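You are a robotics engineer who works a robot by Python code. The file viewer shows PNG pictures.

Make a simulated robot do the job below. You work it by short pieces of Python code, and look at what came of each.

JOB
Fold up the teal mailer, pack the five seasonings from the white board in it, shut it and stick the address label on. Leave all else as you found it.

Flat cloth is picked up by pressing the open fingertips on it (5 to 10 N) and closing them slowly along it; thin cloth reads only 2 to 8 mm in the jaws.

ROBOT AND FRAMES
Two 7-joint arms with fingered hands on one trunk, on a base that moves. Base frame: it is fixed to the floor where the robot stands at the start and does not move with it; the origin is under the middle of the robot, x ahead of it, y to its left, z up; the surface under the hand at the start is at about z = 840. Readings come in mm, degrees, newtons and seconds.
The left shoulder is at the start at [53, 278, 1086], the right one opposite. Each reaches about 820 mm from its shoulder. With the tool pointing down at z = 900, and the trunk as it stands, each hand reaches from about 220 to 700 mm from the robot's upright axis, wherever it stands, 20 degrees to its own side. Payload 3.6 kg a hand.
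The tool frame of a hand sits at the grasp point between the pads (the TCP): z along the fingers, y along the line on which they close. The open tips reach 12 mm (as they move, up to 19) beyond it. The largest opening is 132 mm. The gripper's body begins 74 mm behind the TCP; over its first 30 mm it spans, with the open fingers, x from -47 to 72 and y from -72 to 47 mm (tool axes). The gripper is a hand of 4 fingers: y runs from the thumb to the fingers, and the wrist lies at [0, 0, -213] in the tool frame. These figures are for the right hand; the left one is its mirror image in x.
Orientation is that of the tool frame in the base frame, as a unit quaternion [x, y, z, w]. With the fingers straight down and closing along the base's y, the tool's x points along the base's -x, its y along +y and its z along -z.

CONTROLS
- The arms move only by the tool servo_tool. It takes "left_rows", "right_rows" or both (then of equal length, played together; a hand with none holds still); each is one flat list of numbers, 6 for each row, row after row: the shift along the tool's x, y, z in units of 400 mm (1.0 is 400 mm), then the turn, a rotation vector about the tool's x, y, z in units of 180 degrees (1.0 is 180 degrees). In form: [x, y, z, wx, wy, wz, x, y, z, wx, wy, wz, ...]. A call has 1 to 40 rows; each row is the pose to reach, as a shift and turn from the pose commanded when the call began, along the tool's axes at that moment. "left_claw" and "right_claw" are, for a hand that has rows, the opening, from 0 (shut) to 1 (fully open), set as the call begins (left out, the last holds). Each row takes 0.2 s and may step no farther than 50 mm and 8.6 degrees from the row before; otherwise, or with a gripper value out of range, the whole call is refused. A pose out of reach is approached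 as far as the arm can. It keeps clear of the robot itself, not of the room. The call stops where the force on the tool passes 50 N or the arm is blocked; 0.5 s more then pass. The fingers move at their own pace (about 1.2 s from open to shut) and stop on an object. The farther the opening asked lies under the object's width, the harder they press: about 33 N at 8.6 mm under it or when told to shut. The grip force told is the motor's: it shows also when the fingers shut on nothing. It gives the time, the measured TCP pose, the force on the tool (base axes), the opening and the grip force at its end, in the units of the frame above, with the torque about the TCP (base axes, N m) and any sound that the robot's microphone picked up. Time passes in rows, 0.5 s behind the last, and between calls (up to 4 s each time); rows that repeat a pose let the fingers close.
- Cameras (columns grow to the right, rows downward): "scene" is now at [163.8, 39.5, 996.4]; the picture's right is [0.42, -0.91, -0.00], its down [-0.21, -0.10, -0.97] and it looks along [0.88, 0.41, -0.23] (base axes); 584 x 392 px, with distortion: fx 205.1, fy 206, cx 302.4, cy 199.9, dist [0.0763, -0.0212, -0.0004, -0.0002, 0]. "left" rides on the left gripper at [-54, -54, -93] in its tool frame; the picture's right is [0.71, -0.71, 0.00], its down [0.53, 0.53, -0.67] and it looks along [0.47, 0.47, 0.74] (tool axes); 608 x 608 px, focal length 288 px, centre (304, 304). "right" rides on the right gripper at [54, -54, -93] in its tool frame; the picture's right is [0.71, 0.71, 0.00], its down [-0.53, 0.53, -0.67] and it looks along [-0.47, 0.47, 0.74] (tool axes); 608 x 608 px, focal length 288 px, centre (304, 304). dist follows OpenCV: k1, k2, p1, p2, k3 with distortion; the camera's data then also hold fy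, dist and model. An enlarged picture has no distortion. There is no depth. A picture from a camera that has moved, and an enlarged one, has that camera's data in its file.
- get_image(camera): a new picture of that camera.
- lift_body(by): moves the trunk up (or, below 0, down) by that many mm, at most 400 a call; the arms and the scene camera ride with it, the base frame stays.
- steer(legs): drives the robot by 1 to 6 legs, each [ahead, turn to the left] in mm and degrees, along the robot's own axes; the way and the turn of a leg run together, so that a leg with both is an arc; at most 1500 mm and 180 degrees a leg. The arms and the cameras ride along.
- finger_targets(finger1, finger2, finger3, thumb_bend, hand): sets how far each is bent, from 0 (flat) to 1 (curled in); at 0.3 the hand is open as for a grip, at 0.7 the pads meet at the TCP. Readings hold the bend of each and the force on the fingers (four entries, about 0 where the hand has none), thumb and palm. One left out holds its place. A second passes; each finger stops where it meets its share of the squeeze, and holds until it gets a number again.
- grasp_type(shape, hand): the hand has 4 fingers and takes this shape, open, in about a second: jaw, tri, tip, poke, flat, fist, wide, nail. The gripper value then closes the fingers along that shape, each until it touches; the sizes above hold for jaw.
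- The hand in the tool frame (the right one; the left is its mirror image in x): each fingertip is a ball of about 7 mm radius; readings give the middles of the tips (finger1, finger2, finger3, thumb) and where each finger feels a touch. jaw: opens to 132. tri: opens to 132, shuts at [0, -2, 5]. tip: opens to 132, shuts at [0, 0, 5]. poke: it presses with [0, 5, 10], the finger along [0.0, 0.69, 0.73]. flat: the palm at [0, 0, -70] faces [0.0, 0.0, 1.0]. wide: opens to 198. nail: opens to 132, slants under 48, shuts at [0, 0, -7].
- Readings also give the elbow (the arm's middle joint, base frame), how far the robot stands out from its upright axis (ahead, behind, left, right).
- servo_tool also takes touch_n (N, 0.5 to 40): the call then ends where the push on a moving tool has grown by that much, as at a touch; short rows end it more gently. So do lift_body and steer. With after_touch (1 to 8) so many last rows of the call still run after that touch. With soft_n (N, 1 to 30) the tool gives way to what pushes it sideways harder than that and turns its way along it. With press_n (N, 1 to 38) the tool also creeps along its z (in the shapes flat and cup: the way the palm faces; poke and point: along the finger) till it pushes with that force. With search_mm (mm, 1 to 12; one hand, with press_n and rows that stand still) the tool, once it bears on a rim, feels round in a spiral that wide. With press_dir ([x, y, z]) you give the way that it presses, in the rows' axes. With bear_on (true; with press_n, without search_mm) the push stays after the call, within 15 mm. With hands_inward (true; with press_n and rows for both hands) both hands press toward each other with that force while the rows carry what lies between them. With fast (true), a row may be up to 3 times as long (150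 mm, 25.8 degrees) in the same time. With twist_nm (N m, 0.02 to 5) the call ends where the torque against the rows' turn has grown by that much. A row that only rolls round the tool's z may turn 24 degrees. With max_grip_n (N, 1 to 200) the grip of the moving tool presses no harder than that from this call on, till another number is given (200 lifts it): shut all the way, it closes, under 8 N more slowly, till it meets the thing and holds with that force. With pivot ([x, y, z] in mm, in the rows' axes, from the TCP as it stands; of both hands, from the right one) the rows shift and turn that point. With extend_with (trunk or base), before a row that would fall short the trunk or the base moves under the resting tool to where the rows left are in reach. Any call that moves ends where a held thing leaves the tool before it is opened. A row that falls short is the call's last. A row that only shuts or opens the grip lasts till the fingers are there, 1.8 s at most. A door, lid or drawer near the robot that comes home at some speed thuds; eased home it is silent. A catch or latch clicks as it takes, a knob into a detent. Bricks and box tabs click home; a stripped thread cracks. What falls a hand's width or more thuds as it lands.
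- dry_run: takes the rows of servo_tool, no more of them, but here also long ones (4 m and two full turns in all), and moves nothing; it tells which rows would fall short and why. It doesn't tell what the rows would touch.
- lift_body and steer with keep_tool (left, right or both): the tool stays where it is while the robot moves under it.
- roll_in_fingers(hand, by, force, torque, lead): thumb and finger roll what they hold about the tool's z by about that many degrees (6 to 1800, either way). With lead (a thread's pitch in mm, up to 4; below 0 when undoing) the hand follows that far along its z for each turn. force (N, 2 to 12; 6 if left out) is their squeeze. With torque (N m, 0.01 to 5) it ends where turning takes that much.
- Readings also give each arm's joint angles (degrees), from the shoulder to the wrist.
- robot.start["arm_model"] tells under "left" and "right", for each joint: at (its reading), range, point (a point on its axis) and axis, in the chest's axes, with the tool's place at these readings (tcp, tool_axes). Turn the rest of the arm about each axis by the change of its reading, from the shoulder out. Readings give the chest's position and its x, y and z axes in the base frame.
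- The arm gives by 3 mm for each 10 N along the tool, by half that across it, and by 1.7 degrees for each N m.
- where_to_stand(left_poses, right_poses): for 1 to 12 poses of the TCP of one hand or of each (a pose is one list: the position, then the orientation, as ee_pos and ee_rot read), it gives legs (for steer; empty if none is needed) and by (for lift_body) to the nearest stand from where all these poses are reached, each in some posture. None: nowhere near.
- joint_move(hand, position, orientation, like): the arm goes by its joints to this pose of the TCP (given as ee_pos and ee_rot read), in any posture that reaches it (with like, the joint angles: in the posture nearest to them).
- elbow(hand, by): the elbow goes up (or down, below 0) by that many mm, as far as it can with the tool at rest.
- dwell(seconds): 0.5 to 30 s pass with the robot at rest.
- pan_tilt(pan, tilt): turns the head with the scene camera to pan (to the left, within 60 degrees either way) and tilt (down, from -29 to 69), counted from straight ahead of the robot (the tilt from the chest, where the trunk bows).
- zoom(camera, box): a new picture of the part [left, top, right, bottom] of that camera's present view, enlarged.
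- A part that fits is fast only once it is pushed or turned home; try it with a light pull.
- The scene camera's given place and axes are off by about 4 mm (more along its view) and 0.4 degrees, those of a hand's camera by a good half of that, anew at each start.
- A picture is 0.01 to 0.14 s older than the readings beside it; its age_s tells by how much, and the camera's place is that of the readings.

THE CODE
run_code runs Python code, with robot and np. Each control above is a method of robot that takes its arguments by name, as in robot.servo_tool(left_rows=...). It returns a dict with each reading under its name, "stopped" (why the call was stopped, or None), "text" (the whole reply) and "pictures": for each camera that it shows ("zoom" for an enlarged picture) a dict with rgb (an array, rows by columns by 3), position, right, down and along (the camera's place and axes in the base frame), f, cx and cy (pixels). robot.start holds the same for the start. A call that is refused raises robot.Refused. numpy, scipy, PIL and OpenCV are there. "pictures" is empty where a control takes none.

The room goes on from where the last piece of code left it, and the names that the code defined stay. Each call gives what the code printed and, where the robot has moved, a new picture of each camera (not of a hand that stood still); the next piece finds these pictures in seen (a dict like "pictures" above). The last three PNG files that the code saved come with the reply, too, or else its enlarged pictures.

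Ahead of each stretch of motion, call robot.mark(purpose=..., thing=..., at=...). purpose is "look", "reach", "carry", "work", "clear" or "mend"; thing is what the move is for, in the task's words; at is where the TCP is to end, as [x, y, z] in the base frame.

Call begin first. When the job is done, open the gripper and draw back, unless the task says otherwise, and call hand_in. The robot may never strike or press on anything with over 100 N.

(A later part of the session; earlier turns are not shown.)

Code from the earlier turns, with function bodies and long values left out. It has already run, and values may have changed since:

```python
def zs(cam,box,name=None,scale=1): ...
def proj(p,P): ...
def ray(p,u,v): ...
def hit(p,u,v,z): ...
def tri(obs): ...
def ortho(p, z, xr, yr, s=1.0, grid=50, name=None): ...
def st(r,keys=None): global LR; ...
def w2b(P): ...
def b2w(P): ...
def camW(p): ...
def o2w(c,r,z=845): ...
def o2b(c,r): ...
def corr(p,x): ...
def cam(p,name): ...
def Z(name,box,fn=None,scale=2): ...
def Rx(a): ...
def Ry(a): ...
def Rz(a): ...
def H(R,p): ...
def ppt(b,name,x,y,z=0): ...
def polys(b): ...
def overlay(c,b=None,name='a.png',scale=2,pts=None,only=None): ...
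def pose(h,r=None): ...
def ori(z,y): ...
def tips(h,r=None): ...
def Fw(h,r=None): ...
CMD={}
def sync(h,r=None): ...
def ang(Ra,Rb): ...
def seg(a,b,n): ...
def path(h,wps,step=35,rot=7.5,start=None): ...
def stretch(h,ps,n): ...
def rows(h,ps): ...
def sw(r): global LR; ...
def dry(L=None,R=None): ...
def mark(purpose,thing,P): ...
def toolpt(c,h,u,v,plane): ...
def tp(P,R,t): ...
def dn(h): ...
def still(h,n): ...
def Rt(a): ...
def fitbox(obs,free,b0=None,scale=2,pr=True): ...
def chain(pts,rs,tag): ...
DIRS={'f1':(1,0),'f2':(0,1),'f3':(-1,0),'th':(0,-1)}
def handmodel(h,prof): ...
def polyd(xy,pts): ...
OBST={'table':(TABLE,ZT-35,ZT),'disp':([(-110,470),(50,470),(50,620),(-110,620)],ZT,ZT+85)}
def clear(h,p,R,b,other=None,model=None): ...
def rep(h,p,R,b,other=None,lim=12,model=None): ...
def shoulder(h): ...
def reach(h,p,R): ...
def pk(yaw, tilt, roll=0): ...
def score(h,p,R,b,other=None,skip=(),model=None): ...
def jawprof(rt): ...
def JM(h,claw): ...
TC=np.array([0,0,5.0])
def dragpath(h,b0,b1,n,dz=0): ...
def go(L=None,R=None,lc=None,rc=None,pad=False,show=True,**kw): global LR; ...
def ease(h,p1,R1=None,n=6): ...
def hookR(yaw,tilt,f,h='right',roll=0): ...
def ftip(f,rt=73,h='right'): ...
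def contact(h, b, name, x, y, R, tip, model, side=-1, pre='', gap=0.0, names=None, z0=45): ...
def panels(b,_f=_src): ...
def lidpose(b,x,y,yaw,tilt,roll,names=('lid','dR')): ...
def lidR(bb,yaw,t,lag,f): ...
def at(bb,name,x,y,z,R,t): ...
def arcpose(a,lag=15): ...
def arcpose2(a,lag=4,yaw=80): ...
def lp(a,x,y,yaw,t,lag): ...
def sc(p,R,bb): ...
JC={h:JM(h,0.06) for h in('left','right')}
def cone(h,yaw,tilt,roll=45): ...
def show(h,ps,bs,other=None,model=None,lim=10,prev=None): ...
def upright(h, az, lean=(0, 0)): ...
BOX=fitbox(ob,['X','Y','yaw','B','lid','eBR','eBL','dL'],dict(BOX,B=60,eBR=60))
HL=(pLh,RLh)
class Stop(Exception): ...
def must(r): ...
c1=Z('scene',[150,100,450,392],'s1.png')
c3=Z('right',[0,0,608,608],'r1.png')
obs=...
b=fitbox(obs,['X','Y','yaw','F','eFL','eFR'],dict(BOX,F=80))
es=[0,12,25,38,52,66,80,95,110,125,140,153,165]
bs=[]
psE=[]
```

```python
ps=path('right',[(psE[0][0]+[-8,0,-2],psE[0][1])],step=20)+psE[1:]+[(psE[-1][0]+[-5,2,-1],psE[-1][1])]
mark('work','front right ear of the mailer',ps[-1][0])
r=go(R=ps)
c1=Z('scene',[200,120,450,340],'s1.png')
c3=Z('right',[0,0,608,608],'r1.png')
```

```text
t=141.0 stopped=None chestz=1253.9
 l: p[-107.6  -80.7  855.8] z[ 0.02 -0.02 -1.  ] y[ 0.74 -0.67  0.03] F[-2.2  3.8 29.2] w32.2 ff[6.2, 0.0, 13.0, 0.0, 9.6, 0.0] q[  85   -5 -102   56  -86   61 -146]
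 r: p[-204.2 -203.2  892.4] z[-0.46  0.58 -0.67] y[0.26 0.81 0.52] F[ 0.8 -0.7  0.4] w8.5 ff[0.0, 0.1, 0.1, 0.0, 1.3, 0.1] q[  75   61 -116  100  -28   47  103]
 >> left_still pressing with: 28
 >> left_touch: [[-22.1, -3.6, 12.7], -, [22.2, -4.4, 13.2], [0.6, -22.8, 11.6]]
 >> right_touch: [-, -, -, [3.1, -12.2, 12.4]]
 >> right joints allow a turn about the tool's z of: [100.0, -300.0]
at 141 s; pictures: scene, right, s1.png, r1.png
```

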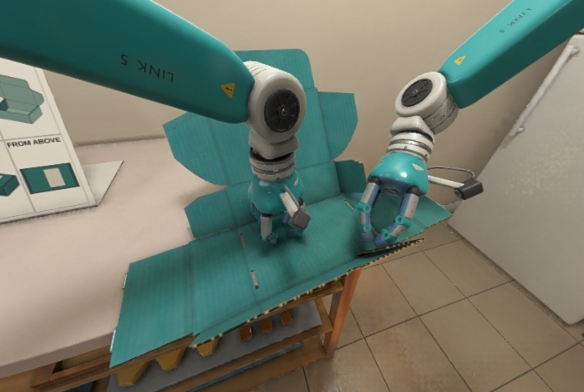

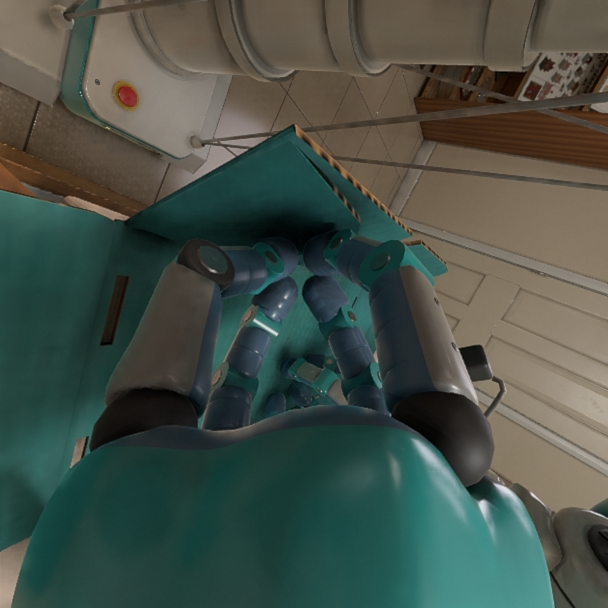

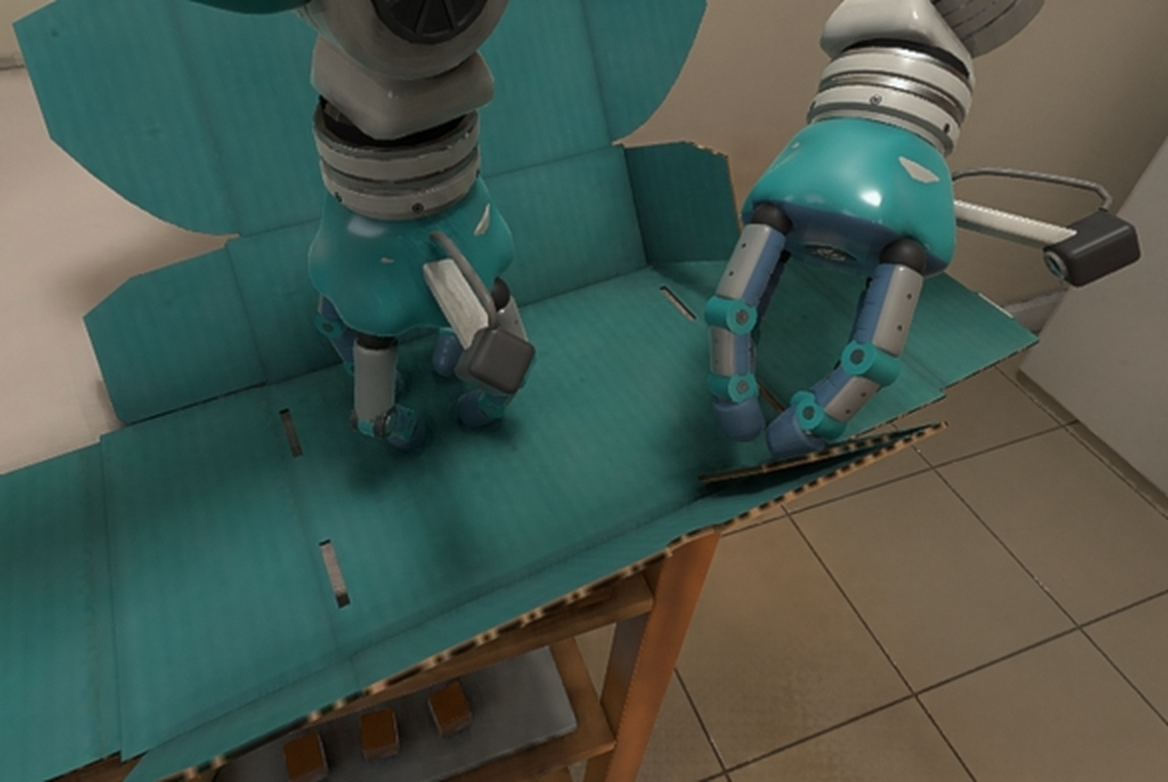

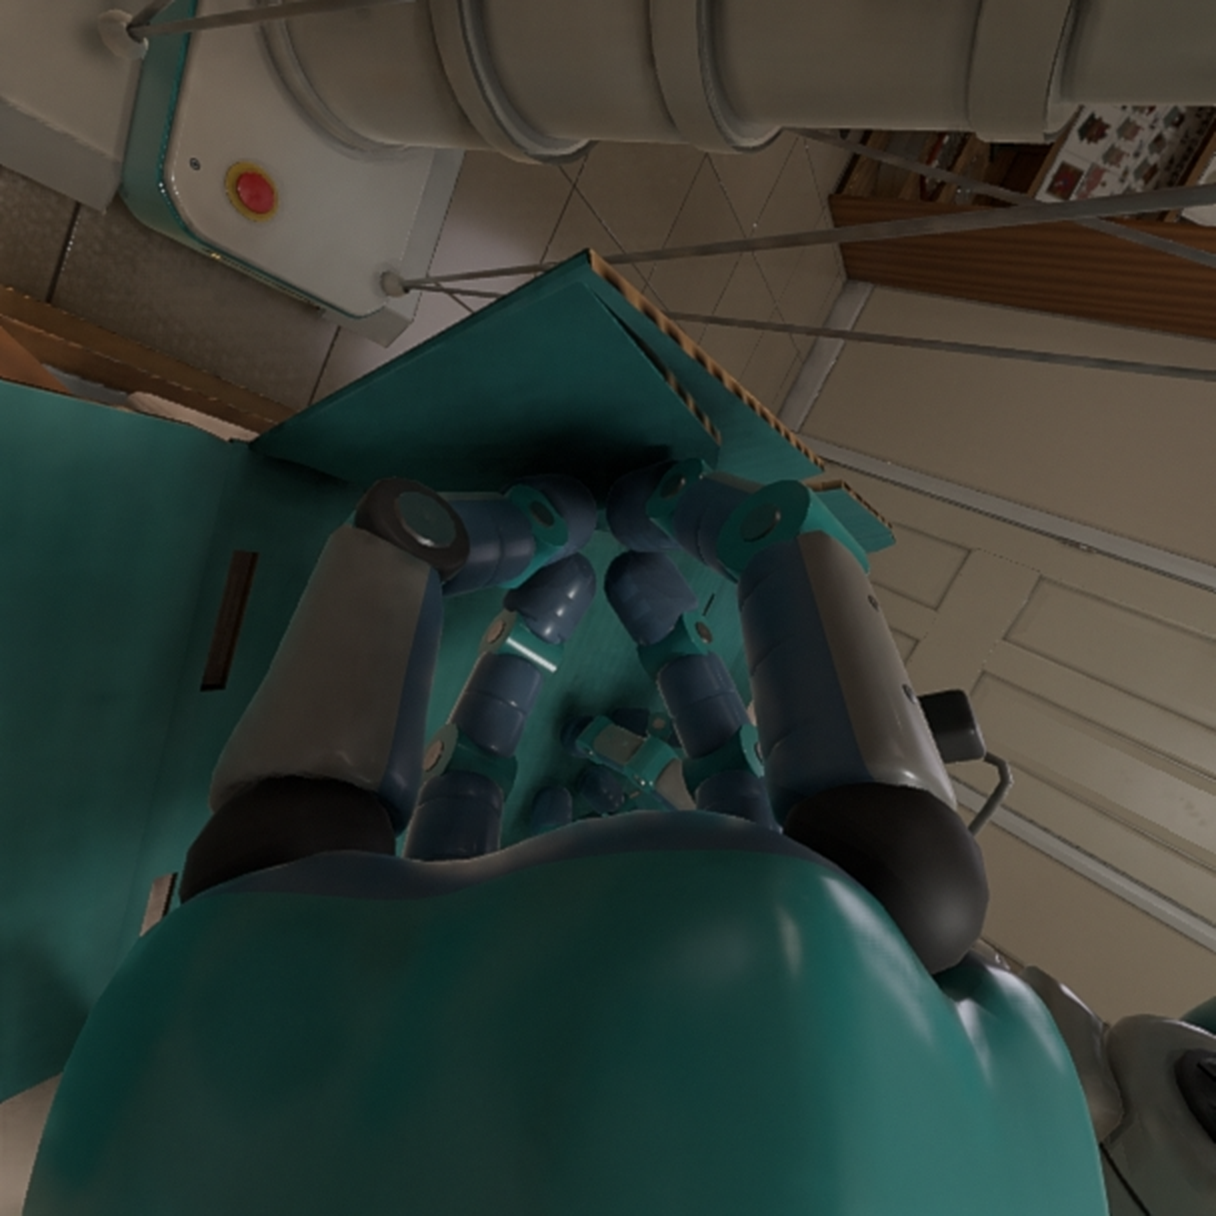

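```python
def BW(x,y,z,b=None): return ppt(b or BOX,'base',x,y,z)
def fprof(rt,zt=5.0):
    if rt<=73.5 and abs(zt-5)<1.5: return jawprof(rt)
    b=np.array([36,-82.]);d=np.array([rt,zt-18.]);return [tuple(b),tuple(b+(d-b)*0.64+np.array([2,-1.5])),tuple(d),(rt,zt)]
def FM(h,**f): return handmodel(h,{k:fprof(*f[k]) for k in DIRS})
WD=(105,-19);OP=(73,5)
MW=FM('right',f1=WD,f2=OP,f3=WD,th=WD)
def side(yaw,al,h='right',roll=0): return pk(yaw+BOX['yaw'],90-al)@Rz((90+roll) if h=='right' else -(90+roll))
R=side(90,0);print(R.round(2))
UP=np.array([105,0,-19.]);BK=np.array([0,73,5.])
BOX.update(eFR=80,F=76)
seq=[(0,-45,250,45,30),(10,-42,250,48,30),(22,-35,250,53,28),(35,-22,252,60,26),(48,-5,254,68,22),(60,14,257,77,17),(71,30,260,86,12),(80,40,262,92,9),(88,42,263,95,8)]
psS=[];bs=[]
for ph,x,y,yaw,al in seq:
    bb=dict(BOX,sR=ph,eFR=min(90,80+max(0,ph-40)*0.25),eBR=min(90,70+max(0,ph-45)*0.45));R=side(yaw,al)
    p=contact('right',bb,'iR',x,-y,R,UP,MW,pre='f1');psS.append((p,R));bs.append(bb)
show('right',psS,bs,other=HL,model=MW,lim=25,prev=psS[0])
def tobox(P,b=None):
    T=panels(b or BOX)['base'][0];return (np.asarray(P)-T[:3,3])@T[:3,:3]
for p,R in psS: print(tobox(p+R@BK).round(0),tobox(p+R@UP).round(0),tobox(p+R@[0,-105,-19]).round(0),tobox(p+R@[-105,0,-19]).round(0))
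```

```text
[[-0.    1.   -0.06]
 [ 0.    0.06  1.  ]
 [ 1.    0.   -0.  ]]
[-187. -409.  723.] 0 0 544 iR/f1m:-0.3 iR/f1d:0.7 iR/f1p:10.6
[-183. -411.  748.] 25 3 532 iR/f1m:-0.2 iR/f1d:0.8 iR/f1p:13.5
[-172. -404.  777.] 33 5 524 iR/f1m:-0.4 iR/f1d:0.6 iR/f1p:17.9
[-154. -390.  808.] 38 7 521 iR/f1d:-0.3 iR/f1m:0.3 iR/f1p:22.9
[-132. -366.  831.] 40 9 531 iR/f1d:-0.3 iR/f1m:5.7
[-110. -337.  851.] 42 10 550 iR/f1d:-0.3 iR/f1m:10.6
[ -93. -304.  865.] 39 10 571 iR/f1d:-0.3 iR/f1m:14.1
[ -85. -277.  874.] 29 7 583 iR/f1d:-0.3 iR/f1m:15.7 eBR/f2d:20.5 B/f2d:21.2
[ -84. -256.  878.] 22 3 583 iR/f1d:-0.3 B/f2d:2.7 eBR/f2d:4.2 eBR/f2m:12.2 B/f2m:12.8 iR/f1m:16.4 lid/f2d:22.2
[ -16. -324. -121.] [ -45. -250.  -18.] [-156. -213. -109.] [-119. -324. -200.]
[  -9. -323.  -96.] [ -42. -251.    6.] [-155. -220.  -84.] [-112. -329. -175.]
[   6. -312.  -67.] [ -35. -245.   37.] [-149. -221.  -55.] [ -94. -324. -148.]
[  29. -291.  -36.] [ -22. -233.   69.] [-136. -220.  -25.] [ -68. -313. -120.]
[  56. -259.  -12.] [  -5. -216.   94.] [-117. -213.   -3.] [ -34. -289. -100.]
[  83. -219.    8.] [  14. -196.  115.] [ -95. -202.   15.] [   0. -255.  -86.]
[ 103. -177.   23.] [  30. -173.  130.] [ -76. -188.   28.] [  27. -217.  -75.]
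[ 113. -143.   32.] [  40. -152.  139.] [ -64. -173.   35.] [  41. -185.  -68.]
[ 114. -117.   36.] [  42. -133.  143.] [ -61. -157.   39.] [  45. -162.  -65.]
at 141 s; pictures: none, as the robot has not moved
```

```python
R0=CMD['right'][1]
wp=[((-186,-218,908),cone('right',120,48)),((-172,-248,935),cone('right',105,50,52)),((-180,-300,950),cone('right',90,53,62)),((-205,-365,945),cone('right',72,56,76)),((-232,-425,905),side(55,33))]
ps=path('right',wp,step=36,rot=8)
show('right',ps,[BOX]*len(ps),other=HL,lim=20)
print(rep('right',*ps[-1],BOX,model=MW,lim=60))
d=dry(R=ps)
```

```text
[-195. -211.  900.] 14 4 432 eFR/thp:-9.0 eFR/thm:-8.3 F/f1d:4.3 eFR/f3p:6.1 F/thd:6.7 F/f1m:10.9 eFR/palm:11.7
[-186. -218.  908.] 14 4 430 eFR/thm:-7.8 eFR/thp:-2.8 eFR/f3p:4.0 eFR/f3m:10.1 eFR/thd:11.9 F/f1d:14.9 F/thd:16.6
[-181. -228.  917.] 14 7 425 eFR/thm:-8.0 eFR/f3p:-2.3 eFR/f3m:-1.6 eFR/thd:2.7 eFR/thp:6.4 eFR/f3d:10.4 eFR/f1m:14.3
[-177. -238.  926.] 14 7 419 eFR/thd:-0.6 eFR/thm:-0.0 eFR/f3m:1.8 eFR/f3d:3.6 eFR/f3p:5.8 eFR/f1m:14.5 eFR/f1d:14.8
[-172. -248.  935.] 14 7 413 eFR/thd:0.1 eFR/f3d:3.1 eFR/thm:9.4 eFR/f3m:9.8 eFR/f1d:15.6 eFR/f2d:17.7
[-175. -265.  940.] 18 8 407 eFR/f3d:4.6 eFR/thd:7.5 eFR/f2d:14.0 eFR/f1d:16.1
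[-177. -283.  945.] 18 8 402 
[-180. -300.  950.] 18 8 397 
[-186. -316.  949.] 17 7 395 
[-192. -332.  948.] 17 7 394 
[-199. -349.  946.] 17 7 392 
[-205. -365.  945.] 17 7 391 
[-212. -380.  935.] 19 6 397 
[-218. -395.  925.] 19 6 404 
[-225. -410.  915.] 19 6 411 
[-232. -425.  905.] 19 6 418 

every row is in reach
right fingertips at the last pose, as now bent (base frame): [[502.0, -507.0, 910.0], [511.0, -516.0, 900.0], [499.0, -520.0, 891.0], [490.0, -512.0, 900.0]]
at 141 s; pictures: scene
```

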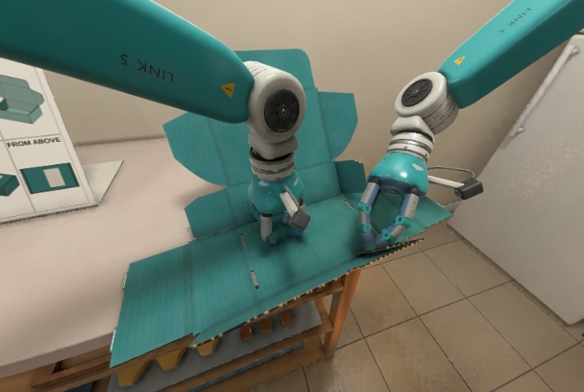

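```python
mark('reach','right side wall of the mailer',ps[-1][0])
r=must(go(R=ps))
r=robot.finger_targets(finger1=0.0,finger2=0.3,finger3=0.0,thumb_bend=0.0,hand='right');sw(r)
print(r['right_fingertips'],[ (k,v) for k,v in r.items() if 'bend' in k])
c1=Z('scene',[180,100,480,340],'s1.png')
c3=Z('right',[0,0,608,608],'r1.png')
```

```text
t=144.7 stopped=None chestz=1253.9
 l: p[-107.6  -80.7  856. ] z[ 0.02 -0.02 -1.  ] y[ 0.74 -0.67  0.03] F[-1.8  2.4 28.8] w31.7 ff[3.9, 0.1, 8.0, 0.1, 16.5, 0.0] q[  85   -5 -102   56  -86   61 -146]
 r: p[-232.2 -426.8  903.2] z[ 0.44  0.71 -0.55] y[ 0.85 -0.53 -0.  ] F[-0.2 -0.3  0.3] w7.7 ff[0.1, 0.1, 0.0, 0.0, 0.1, 0.0] q[  45   99 -115  106   34   43  106]
 >> left_still pressing with: 28
 >> left_touch: [[-21.7, -4.3, 12.6], -, [22.6, -4.3, 12.2], [-0.1, -23.2, 11.8]]
 >> right joints allow a turn about the tool's z of: [70.0, -290.0]
t=146.0 stopped=None chestz=1253.9
 l: p[-107.6  -80.8  855.9] z[ 0.02 -0.02 -1.  ] y[ 0.74 -0.67  0.03] F[-1.   2.7 28. ] w31.5 ff[4.3, 0.0, 2.6, 0.0, 20.8, 0.0] q[  85   -5 -101   56  -86   61 -147]
 r: p[-232.4 -426.5  902.9] z[ 0.44  0.71 -0.54] y[ 0.85 -0.53 -0.  ] F[-0.4 -0.5 -0.8] w104.6 ff[0.0, 0.1, 0.1, 0.0, 0.0, 0.0] q[  45   99 -115  106   34   43  106]
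 >> left_mean force: [-2.39, 1.92, 27.98]
 >> left_still pressing with: 28
 >> left_touch: [[-21.1, -3.9, 13.0], -, [21.4, -4.3, 13.2], [1.7, -23.5, 12.5]]
 >> right_mean force: [-0.13, -0.01, 0.25]
[[73.9, -0.1, 2.8], [0.1, 71.2, 5.5], [-74.8, 0.5, 4.1], [0.4, -93.2, -7.7]] [('left_bend', [0.61, 0.6, 0.6, 0.6]), ('right_bend', [0.29, 0.31, 0.28, 0.32])]
at 146 s; pictures: scene, right, s1.png, r1.png
```

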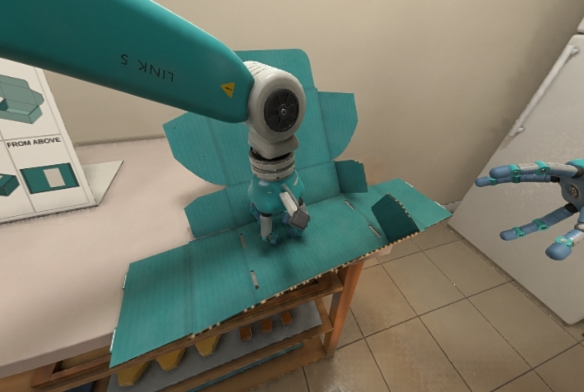

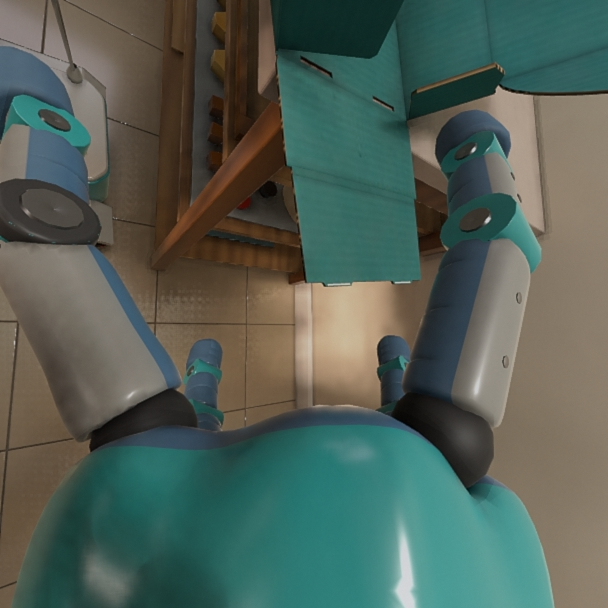

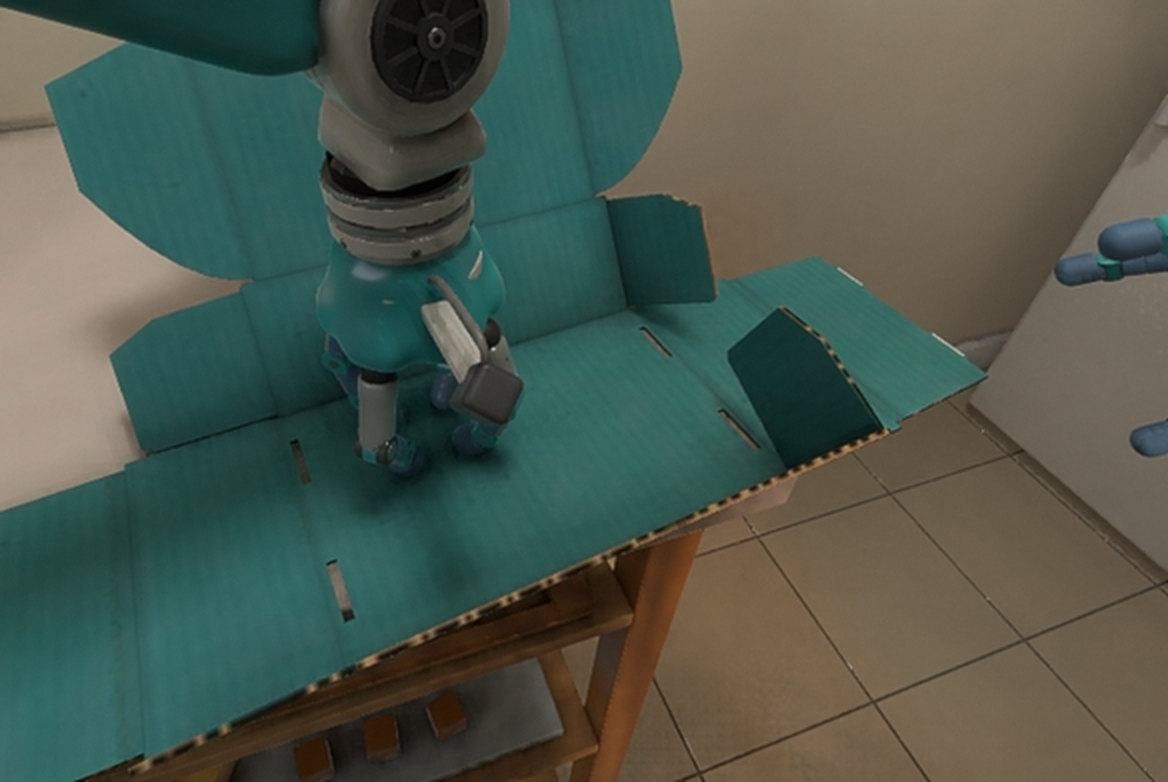

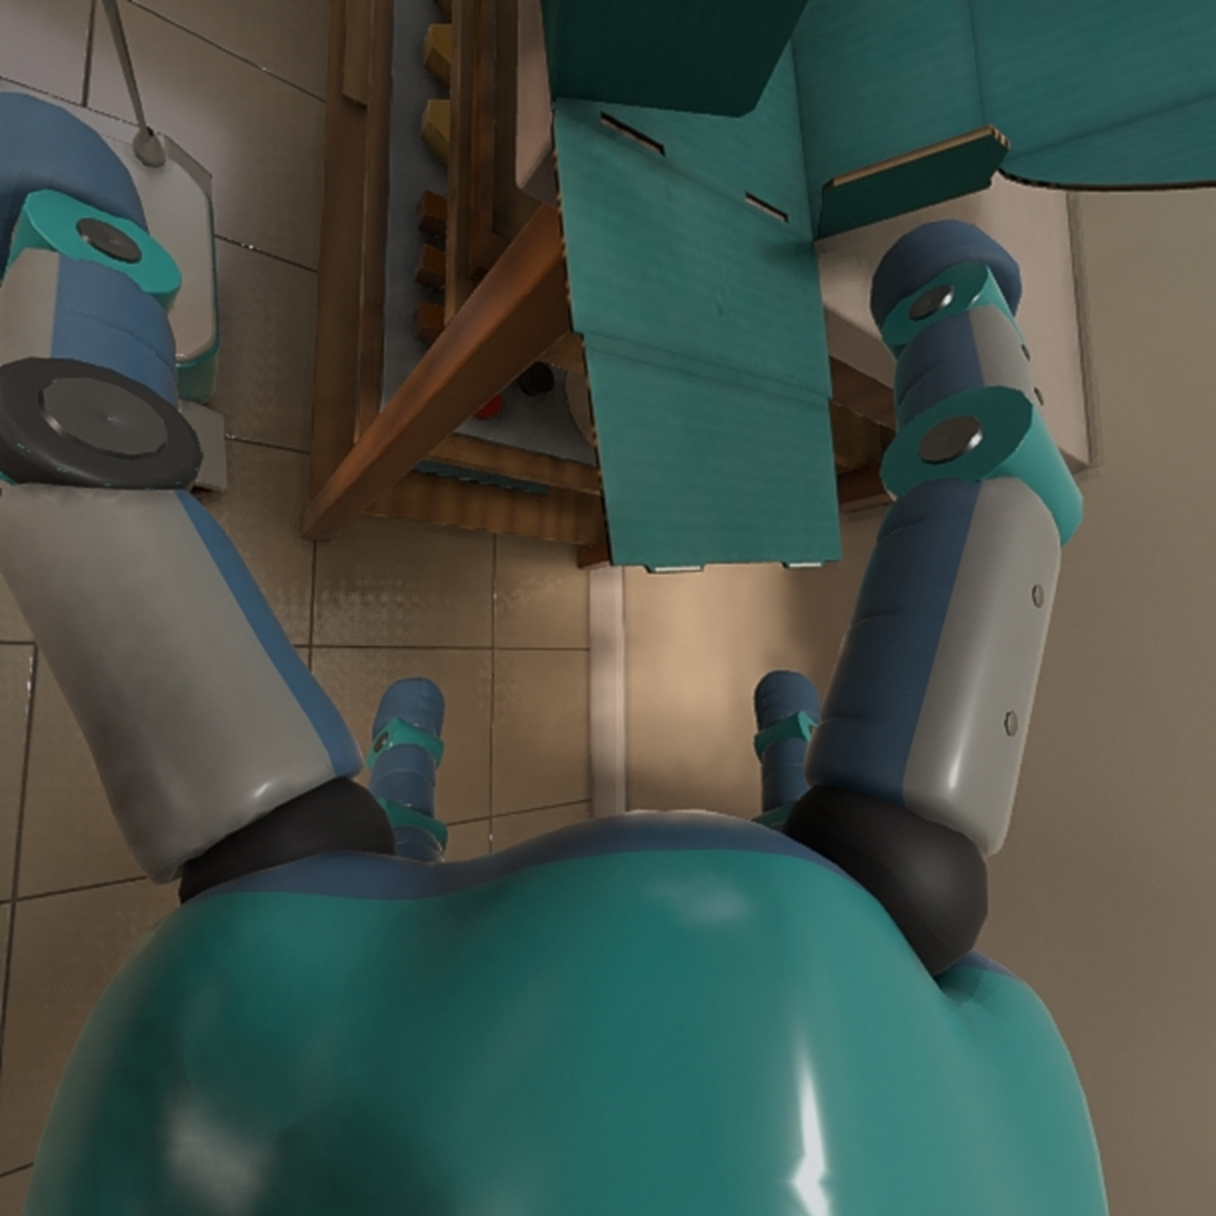

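```python
g=robot.get_image(camera='right');print(g['text'][:1500])
d=robot.dry_run(right_rows=[0,0,0,0,0,0]);print(d['text'])
p,R=pose('right')
c1=Z('scene',[180,100,480,340],'s1.png')
c3=Z('right',[0,0,608,608],'r1.png')
```

```text
taken
every row is in reach
right fingertips at the last pose, as now bent (base frame): [[508.0, -475.0, 963.0], [570.0, -527.0, 900.0], [492.0, -555.0, 838.0], [407.0, -507.0, 908.0]]
at 146 s; pictures: scene, s1.png, r1.png
```

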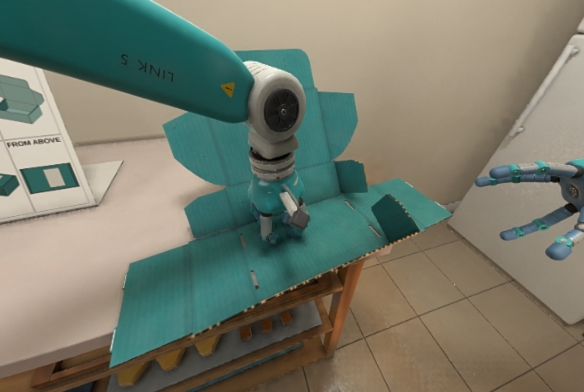

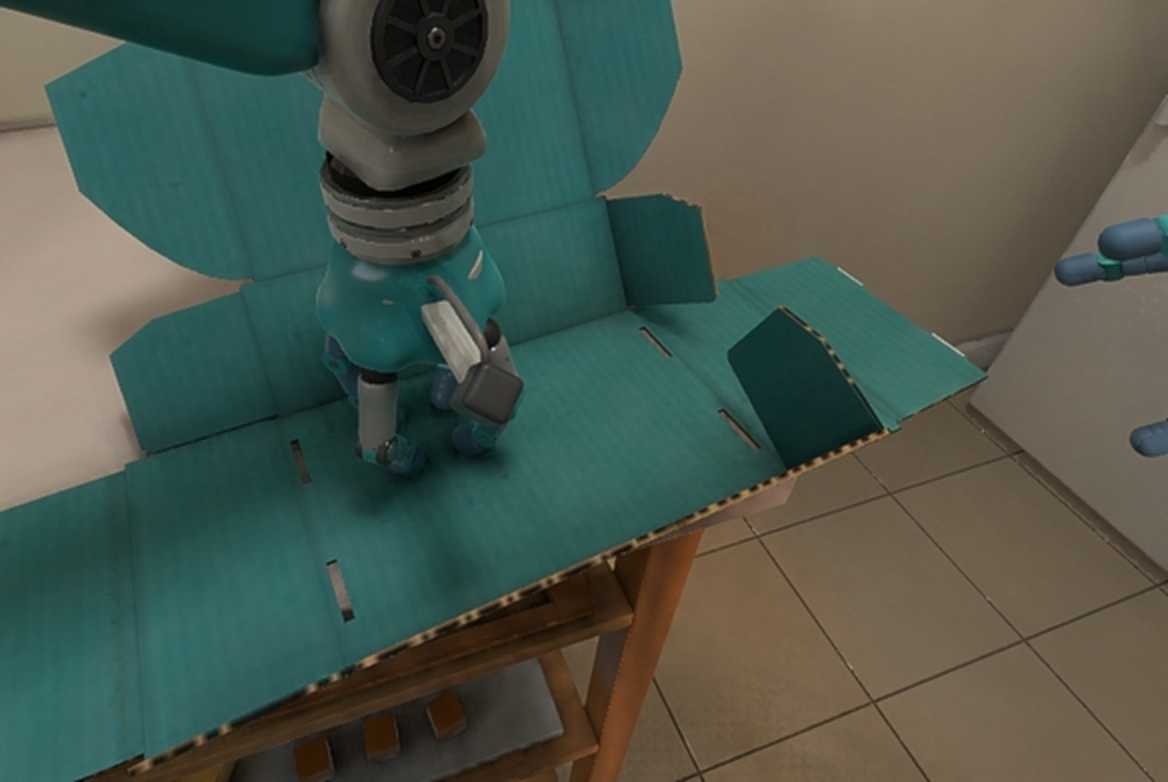

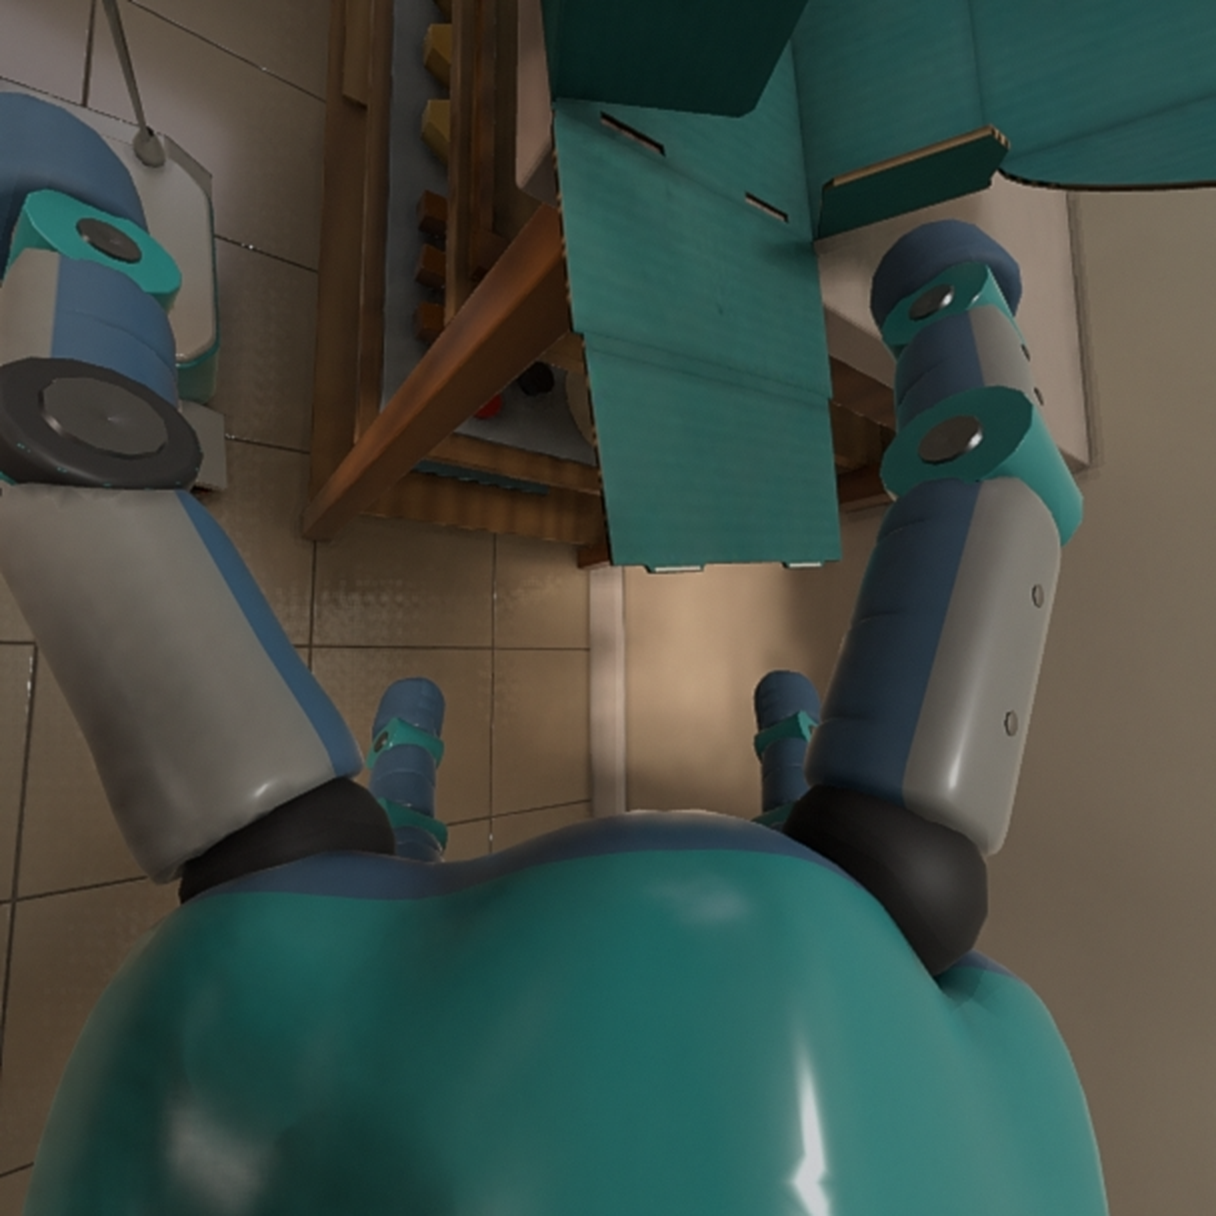

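```python
obs=[(c1,(893,431),('F',-153,-116.5,0)),(c1,(781,308),('eFR',-134,-188,0)),(c1,(826,340),('eFR',-147,-163,0)),(c1,(728,355),('eFR',-79,-185,1.5)),(c1,(627,550),('F',-153,-11,0)),
(c1,(988,376),('iR',-70,-278.3,1.5)),(c1,(819,257),('iR',70,-278.3,1.5)),(c1,(126,464),('sL',76.5,197,1.5)),(c1,(716,300),('eBR',80,-187,0)),(c1,(700,206),('eBR',134,-188,0)),
(c3,(614,563),('iR',-70,-278.3,1.5)),(c3,(840,560),('iR',70,-278.3,1.5)),(c3,(750,114),('eFR',-80,-187,0)),(c3,(830,399),('sR',76.5,-197,1.5)),(c3,(580,332),('sR',-76.5,-197,1.5)),(c3,(996,129),('eBR',134,-188,0))]
b=fitbox(obs,['X','Y','yaw','F','eFR','B','eBR','sR'],dict(BOX,F=62,eFR=85))
TB=[[-200,-259,840],[420,-294,840],[-141,1050,840]]
overlay(c1,b,'a.png',pts=TB);overlay(c3,b,'b.png',pts=TB)
for u in[(518,190),(826,320),(890,358)]: print(tobox(hit(c3,u[0]/2,u[1]/2,840 if u[0]>600 else 805),b).round(0))
```

```text
{'X': -129.4, 'Y': -127.3, 'yaw': 2.3, 'F': 62.3, 'eFR': 85.1, 'B': 55.4, 'eBR': 74.0, 'sR': 0.2} res [-15.  11.   2.   2.  -4.   7.  -1.   2.  42. -22.  -3.   5.  -2.   1.  -4. -10.  -7.  -1.  -7.   3.  -3.  -7.   1.  -0.   4.   2.   3.  -0.  -3. -12.  -4.
   5.]
[ -73. -124.  -36.]
[  83. -153.   -2.]
[ 146. -159.   -2.]
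at 146 s; pictures: a.png, b.png
```

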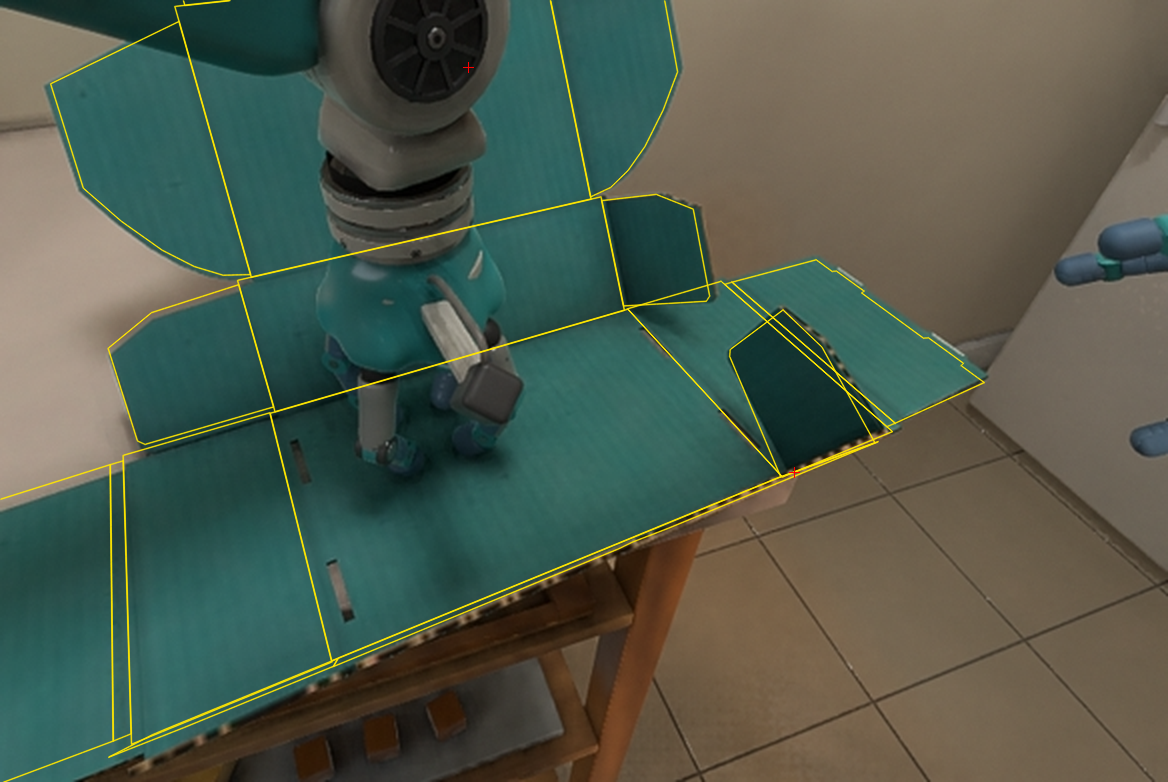

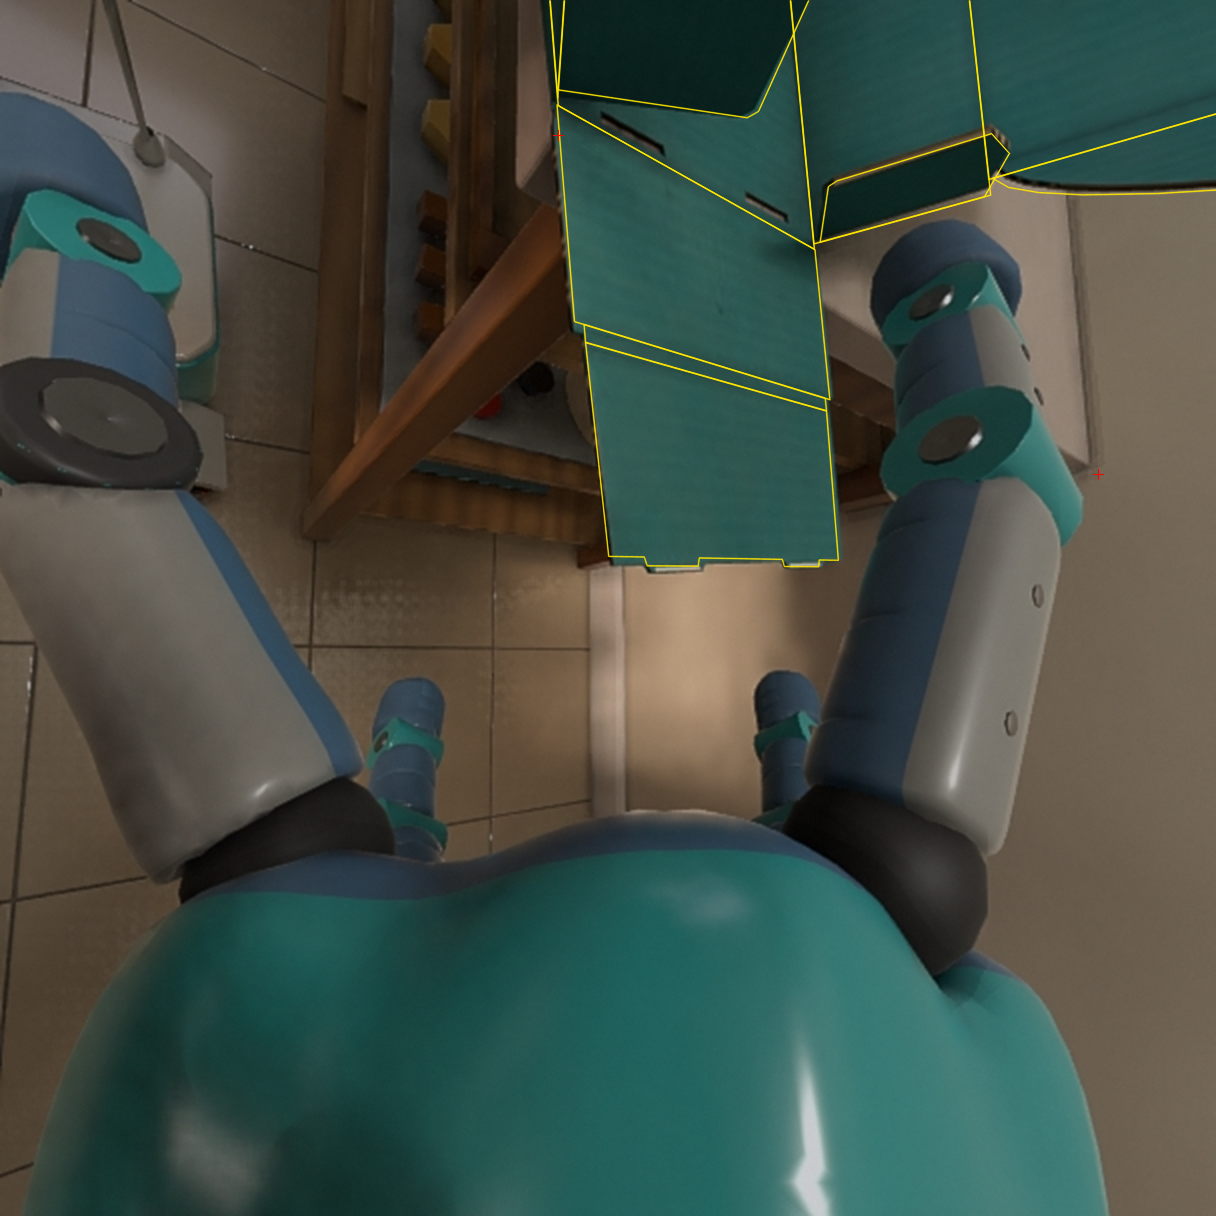

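```python
def SL(s,x): return ('base',x,s*113.3,1.5)
obs=[o for i,o in enumerate(obs) if i!=4]+[(c1,(643,329),SL(-1,55.5)),(c1,(669,356),SL(-1,24.5)),(c1,(722,410),SL(-1,-24.5)),(c1,(757,447),SL(-1,-55.5)),(c1,(294,440),SL(1,55.5)),(c1,(307,483),SL(1,24.5)),(c1,(332,561),SL(1,-24.5)),(c1,(349,619),SL(1,-55.5)),
(c3,(602,118),SL(-1,-55.5)),(c3,(663,151),SL(-1,-24.5)),(c3,(747,197),SL(-1,24.5)),(c3,(787,219),SL(-1,55.5))]
b=fitbox(obs,['X','Y','yaw','F','eFR','B','eBR','sR'],dict(BOX,F=62,eFR=85))
overlay(c1,b,'a.png',pts=TB);overlay(c3,b,'b.png',pts=TB)
for u in[(518,190),(826,320),(890,358)]: print(tobox(hit(c3,u[0]/2,u[1]/2,840 if u[0]>600 else 805),b).round(0))
```

```text
{'X': -133.9, 'Y': -130.3, 'yaw': 3.5, 'F': 64.0, 'eFR': 88.1, 'B': 54.5, 'eBR': 75.2, 'sR': 0.2} res [-5.  6.  1.  3. -2.  6. -1.  6.  1.  2. -2.  0. -1.  1. -4. -1. -5.  3.  1.  5.  3.  3. -2.  3.  2.  2. -4. -0. -3.  3. -2.  0.  0.  3. -2.  2. -1.  4. -2.
  1. -2.  1. -3.  1. -2.  2.  0.  3.  2.  4. -1.  3.  1.  4.]
[ -71. -119.  -36.]
[  84. -152.   -1.]
[ 147. -160.   -1.]
at 146 s; pictures: a.png, b.png
```

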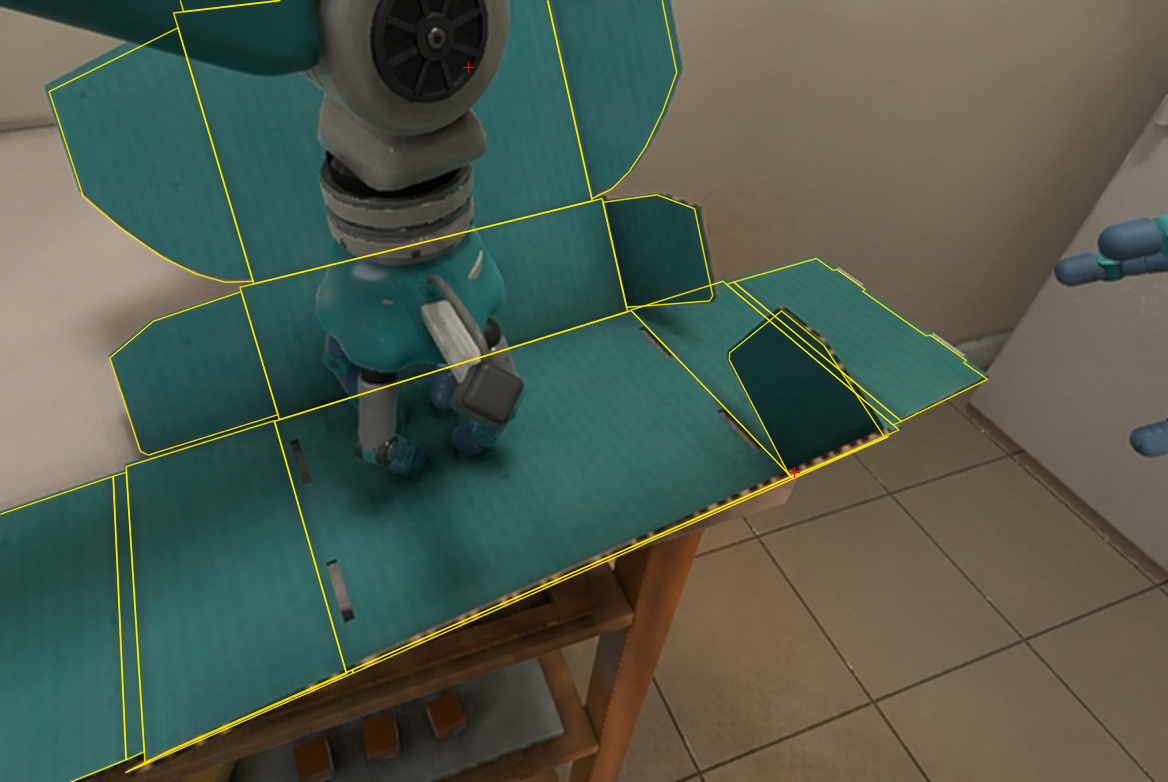

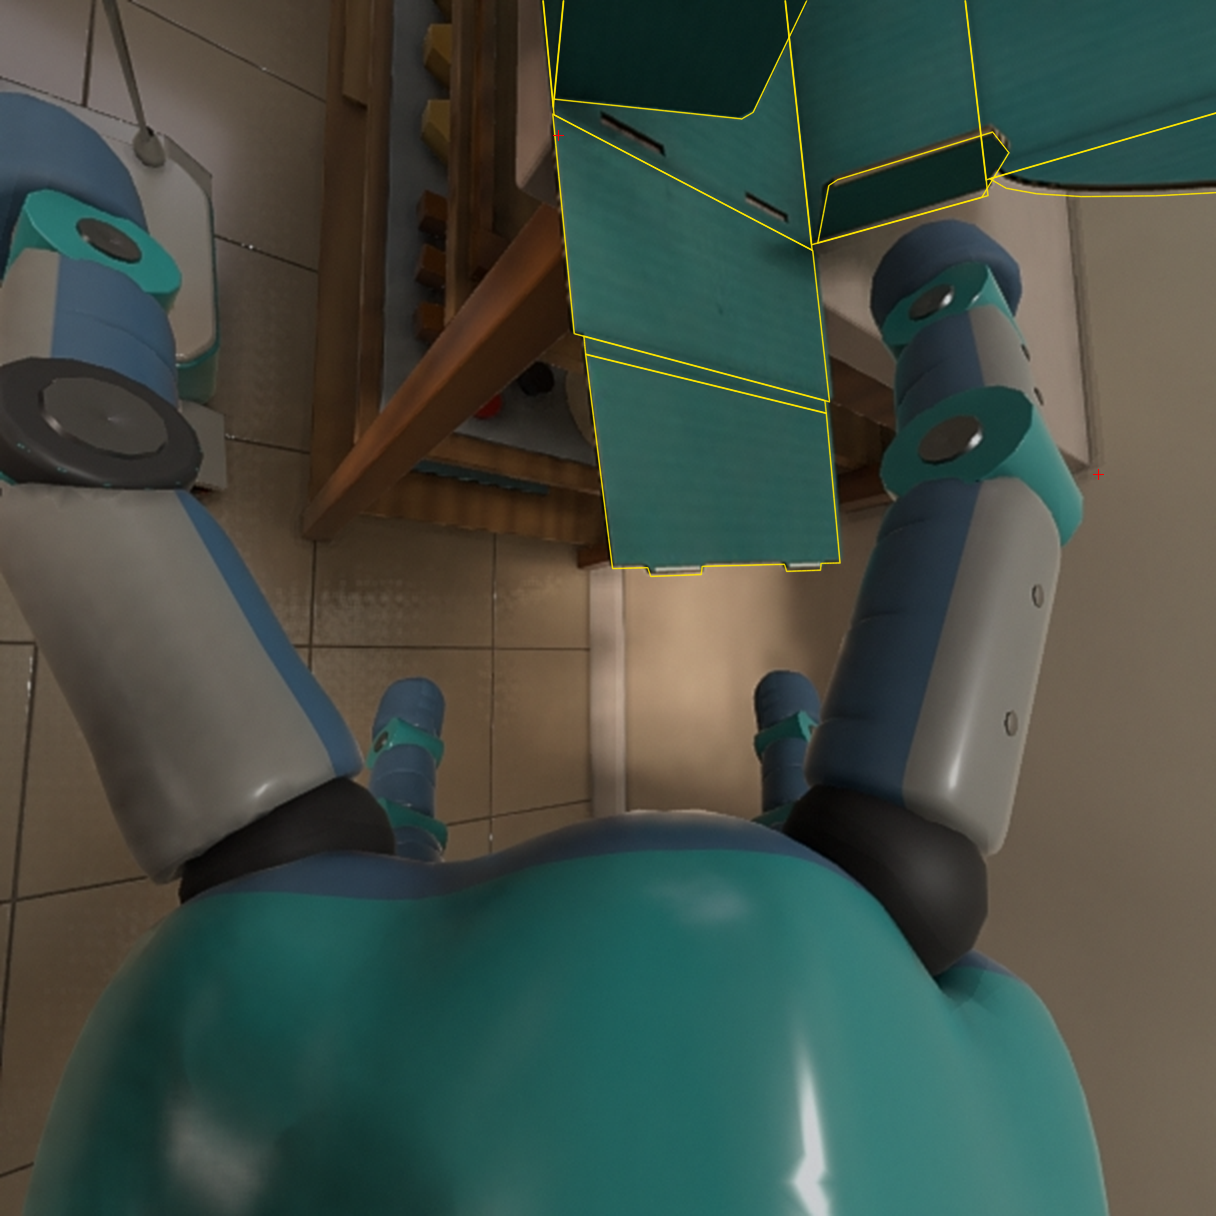

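```python
BOX.update(b);BOX['sR']=0
Rpre=side(45,30)
pre=tp(BW(-88,-268,-24),Rpre,UP)
ps=path('right',[((-236,-438,830),side(50,32)),(pre,Rpre)],step=38)
MO=FM('right',f1=OP,f2=OP,f3=OP,th=WD)
show('right',ps,[BOX]*len(ps),other=HL,model=MW,lim=40)
show('right',ps,[BOX]*len(ps),other=HL,model=MO,lim=40)
d=dry(R=ps+psS)
```

```text
[-234. -432.  867.] 37 2 443 
[-236. -438.  830.] 37 2 469 
[-234. -435.  792.] 38 2 494 
[-232. -433.  755.] 38 2 521 iR/f1d:15.9 iR/f1m:29.1
[-229. -430.  717.] 38 2 549 iR/f1d:21.3 iR/f1m:23.7
[-234. -432.  867.] 37 2 443 
[-236. -438.  830.] 37 2 469 
[-234. -435.  792.] 38 2 494 iR/f1d:14.5 iR/f1m:27.3
[-232. -433.  755.] 38 2 521 iR/f1d:22.9 iR/f1m:23.9
[-229. -430.  717.] 38 2 549 
every row is in reach
right fingertips at the last pose, as now bent (base frame): [[571.0, -294.0, 951.0], [637.0, -266.0, 878.0], [581.0, -311.0, 804.0], [501.0, -358.0, 879.0]]
at 146 s; pictures: scene
```

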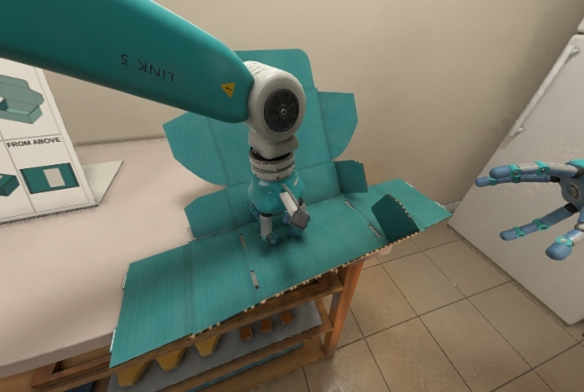

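```python
cf=Z('scene',[330,0,584,392],None)
cs=Z('scene',[400,150,584,392],'s2.png')
fr=hit(c1,970/2,415/2,0),hit(c1,1160/2,585/2,0)
print(np.round(fr))
assert min(np.linalg.norm(np.array(q)[:2]-np.array([-200,-550])) for q in fr)>450
mark('reach','right side wall of the mailer',ps[-1][0])
r=must(go(R=ps))
print(r['right_fingertips'],r['right_bend'],b2w(r['right_elbow']))
```

```text
[[  228. -1381.     0.]
 [ -193. -1352.     0.]]
t=147.6 stopped=None chestz=1252.0
 l: p[-107.5  -80.8  855.9] z[ 0.02 -0.02 -1.  ] y[ 0.74 -0.67  0.03] F[-1.6  2.  27.4] w31.4 ff[2.5, 0.1, 7.2, 0.0, 18.4, 0.0] q[  85   -5 -101   56  -86   61 -146]
 r: p[-230.  -426.2  716.8] z[ 0.57  0.65 -0.5 ] y[ 0.75 -0.66  0.  ] F[-1.5 -0.5 -0.6] w124.2 ff[0.0, 0.1, 0.0, 0.1, 0.0, 0.1] q[  24   64 -109   67   57   56   93]
 >> left_still pressing with: 28
 >> left_touch: [[-22.0, -4.5, 13.3], -, [21.6, -3.2, 13.0], [-0.4, -23.0, 12.4]]
 >> right joints allow a turn about the tool's z of: [80.0, -320.0]
[[98.0, -0.8, -10.7], [-0.2, 74.1, 4.4], [-98.8, 0.1, -10.9], [0.0, -98.7, -12.2]] [0.0, 0.3, 0.0, 0.02] [-383.51812241 -543.63059128 1111.        ]
at 148 s; pictures: scene, right, s2.png
```

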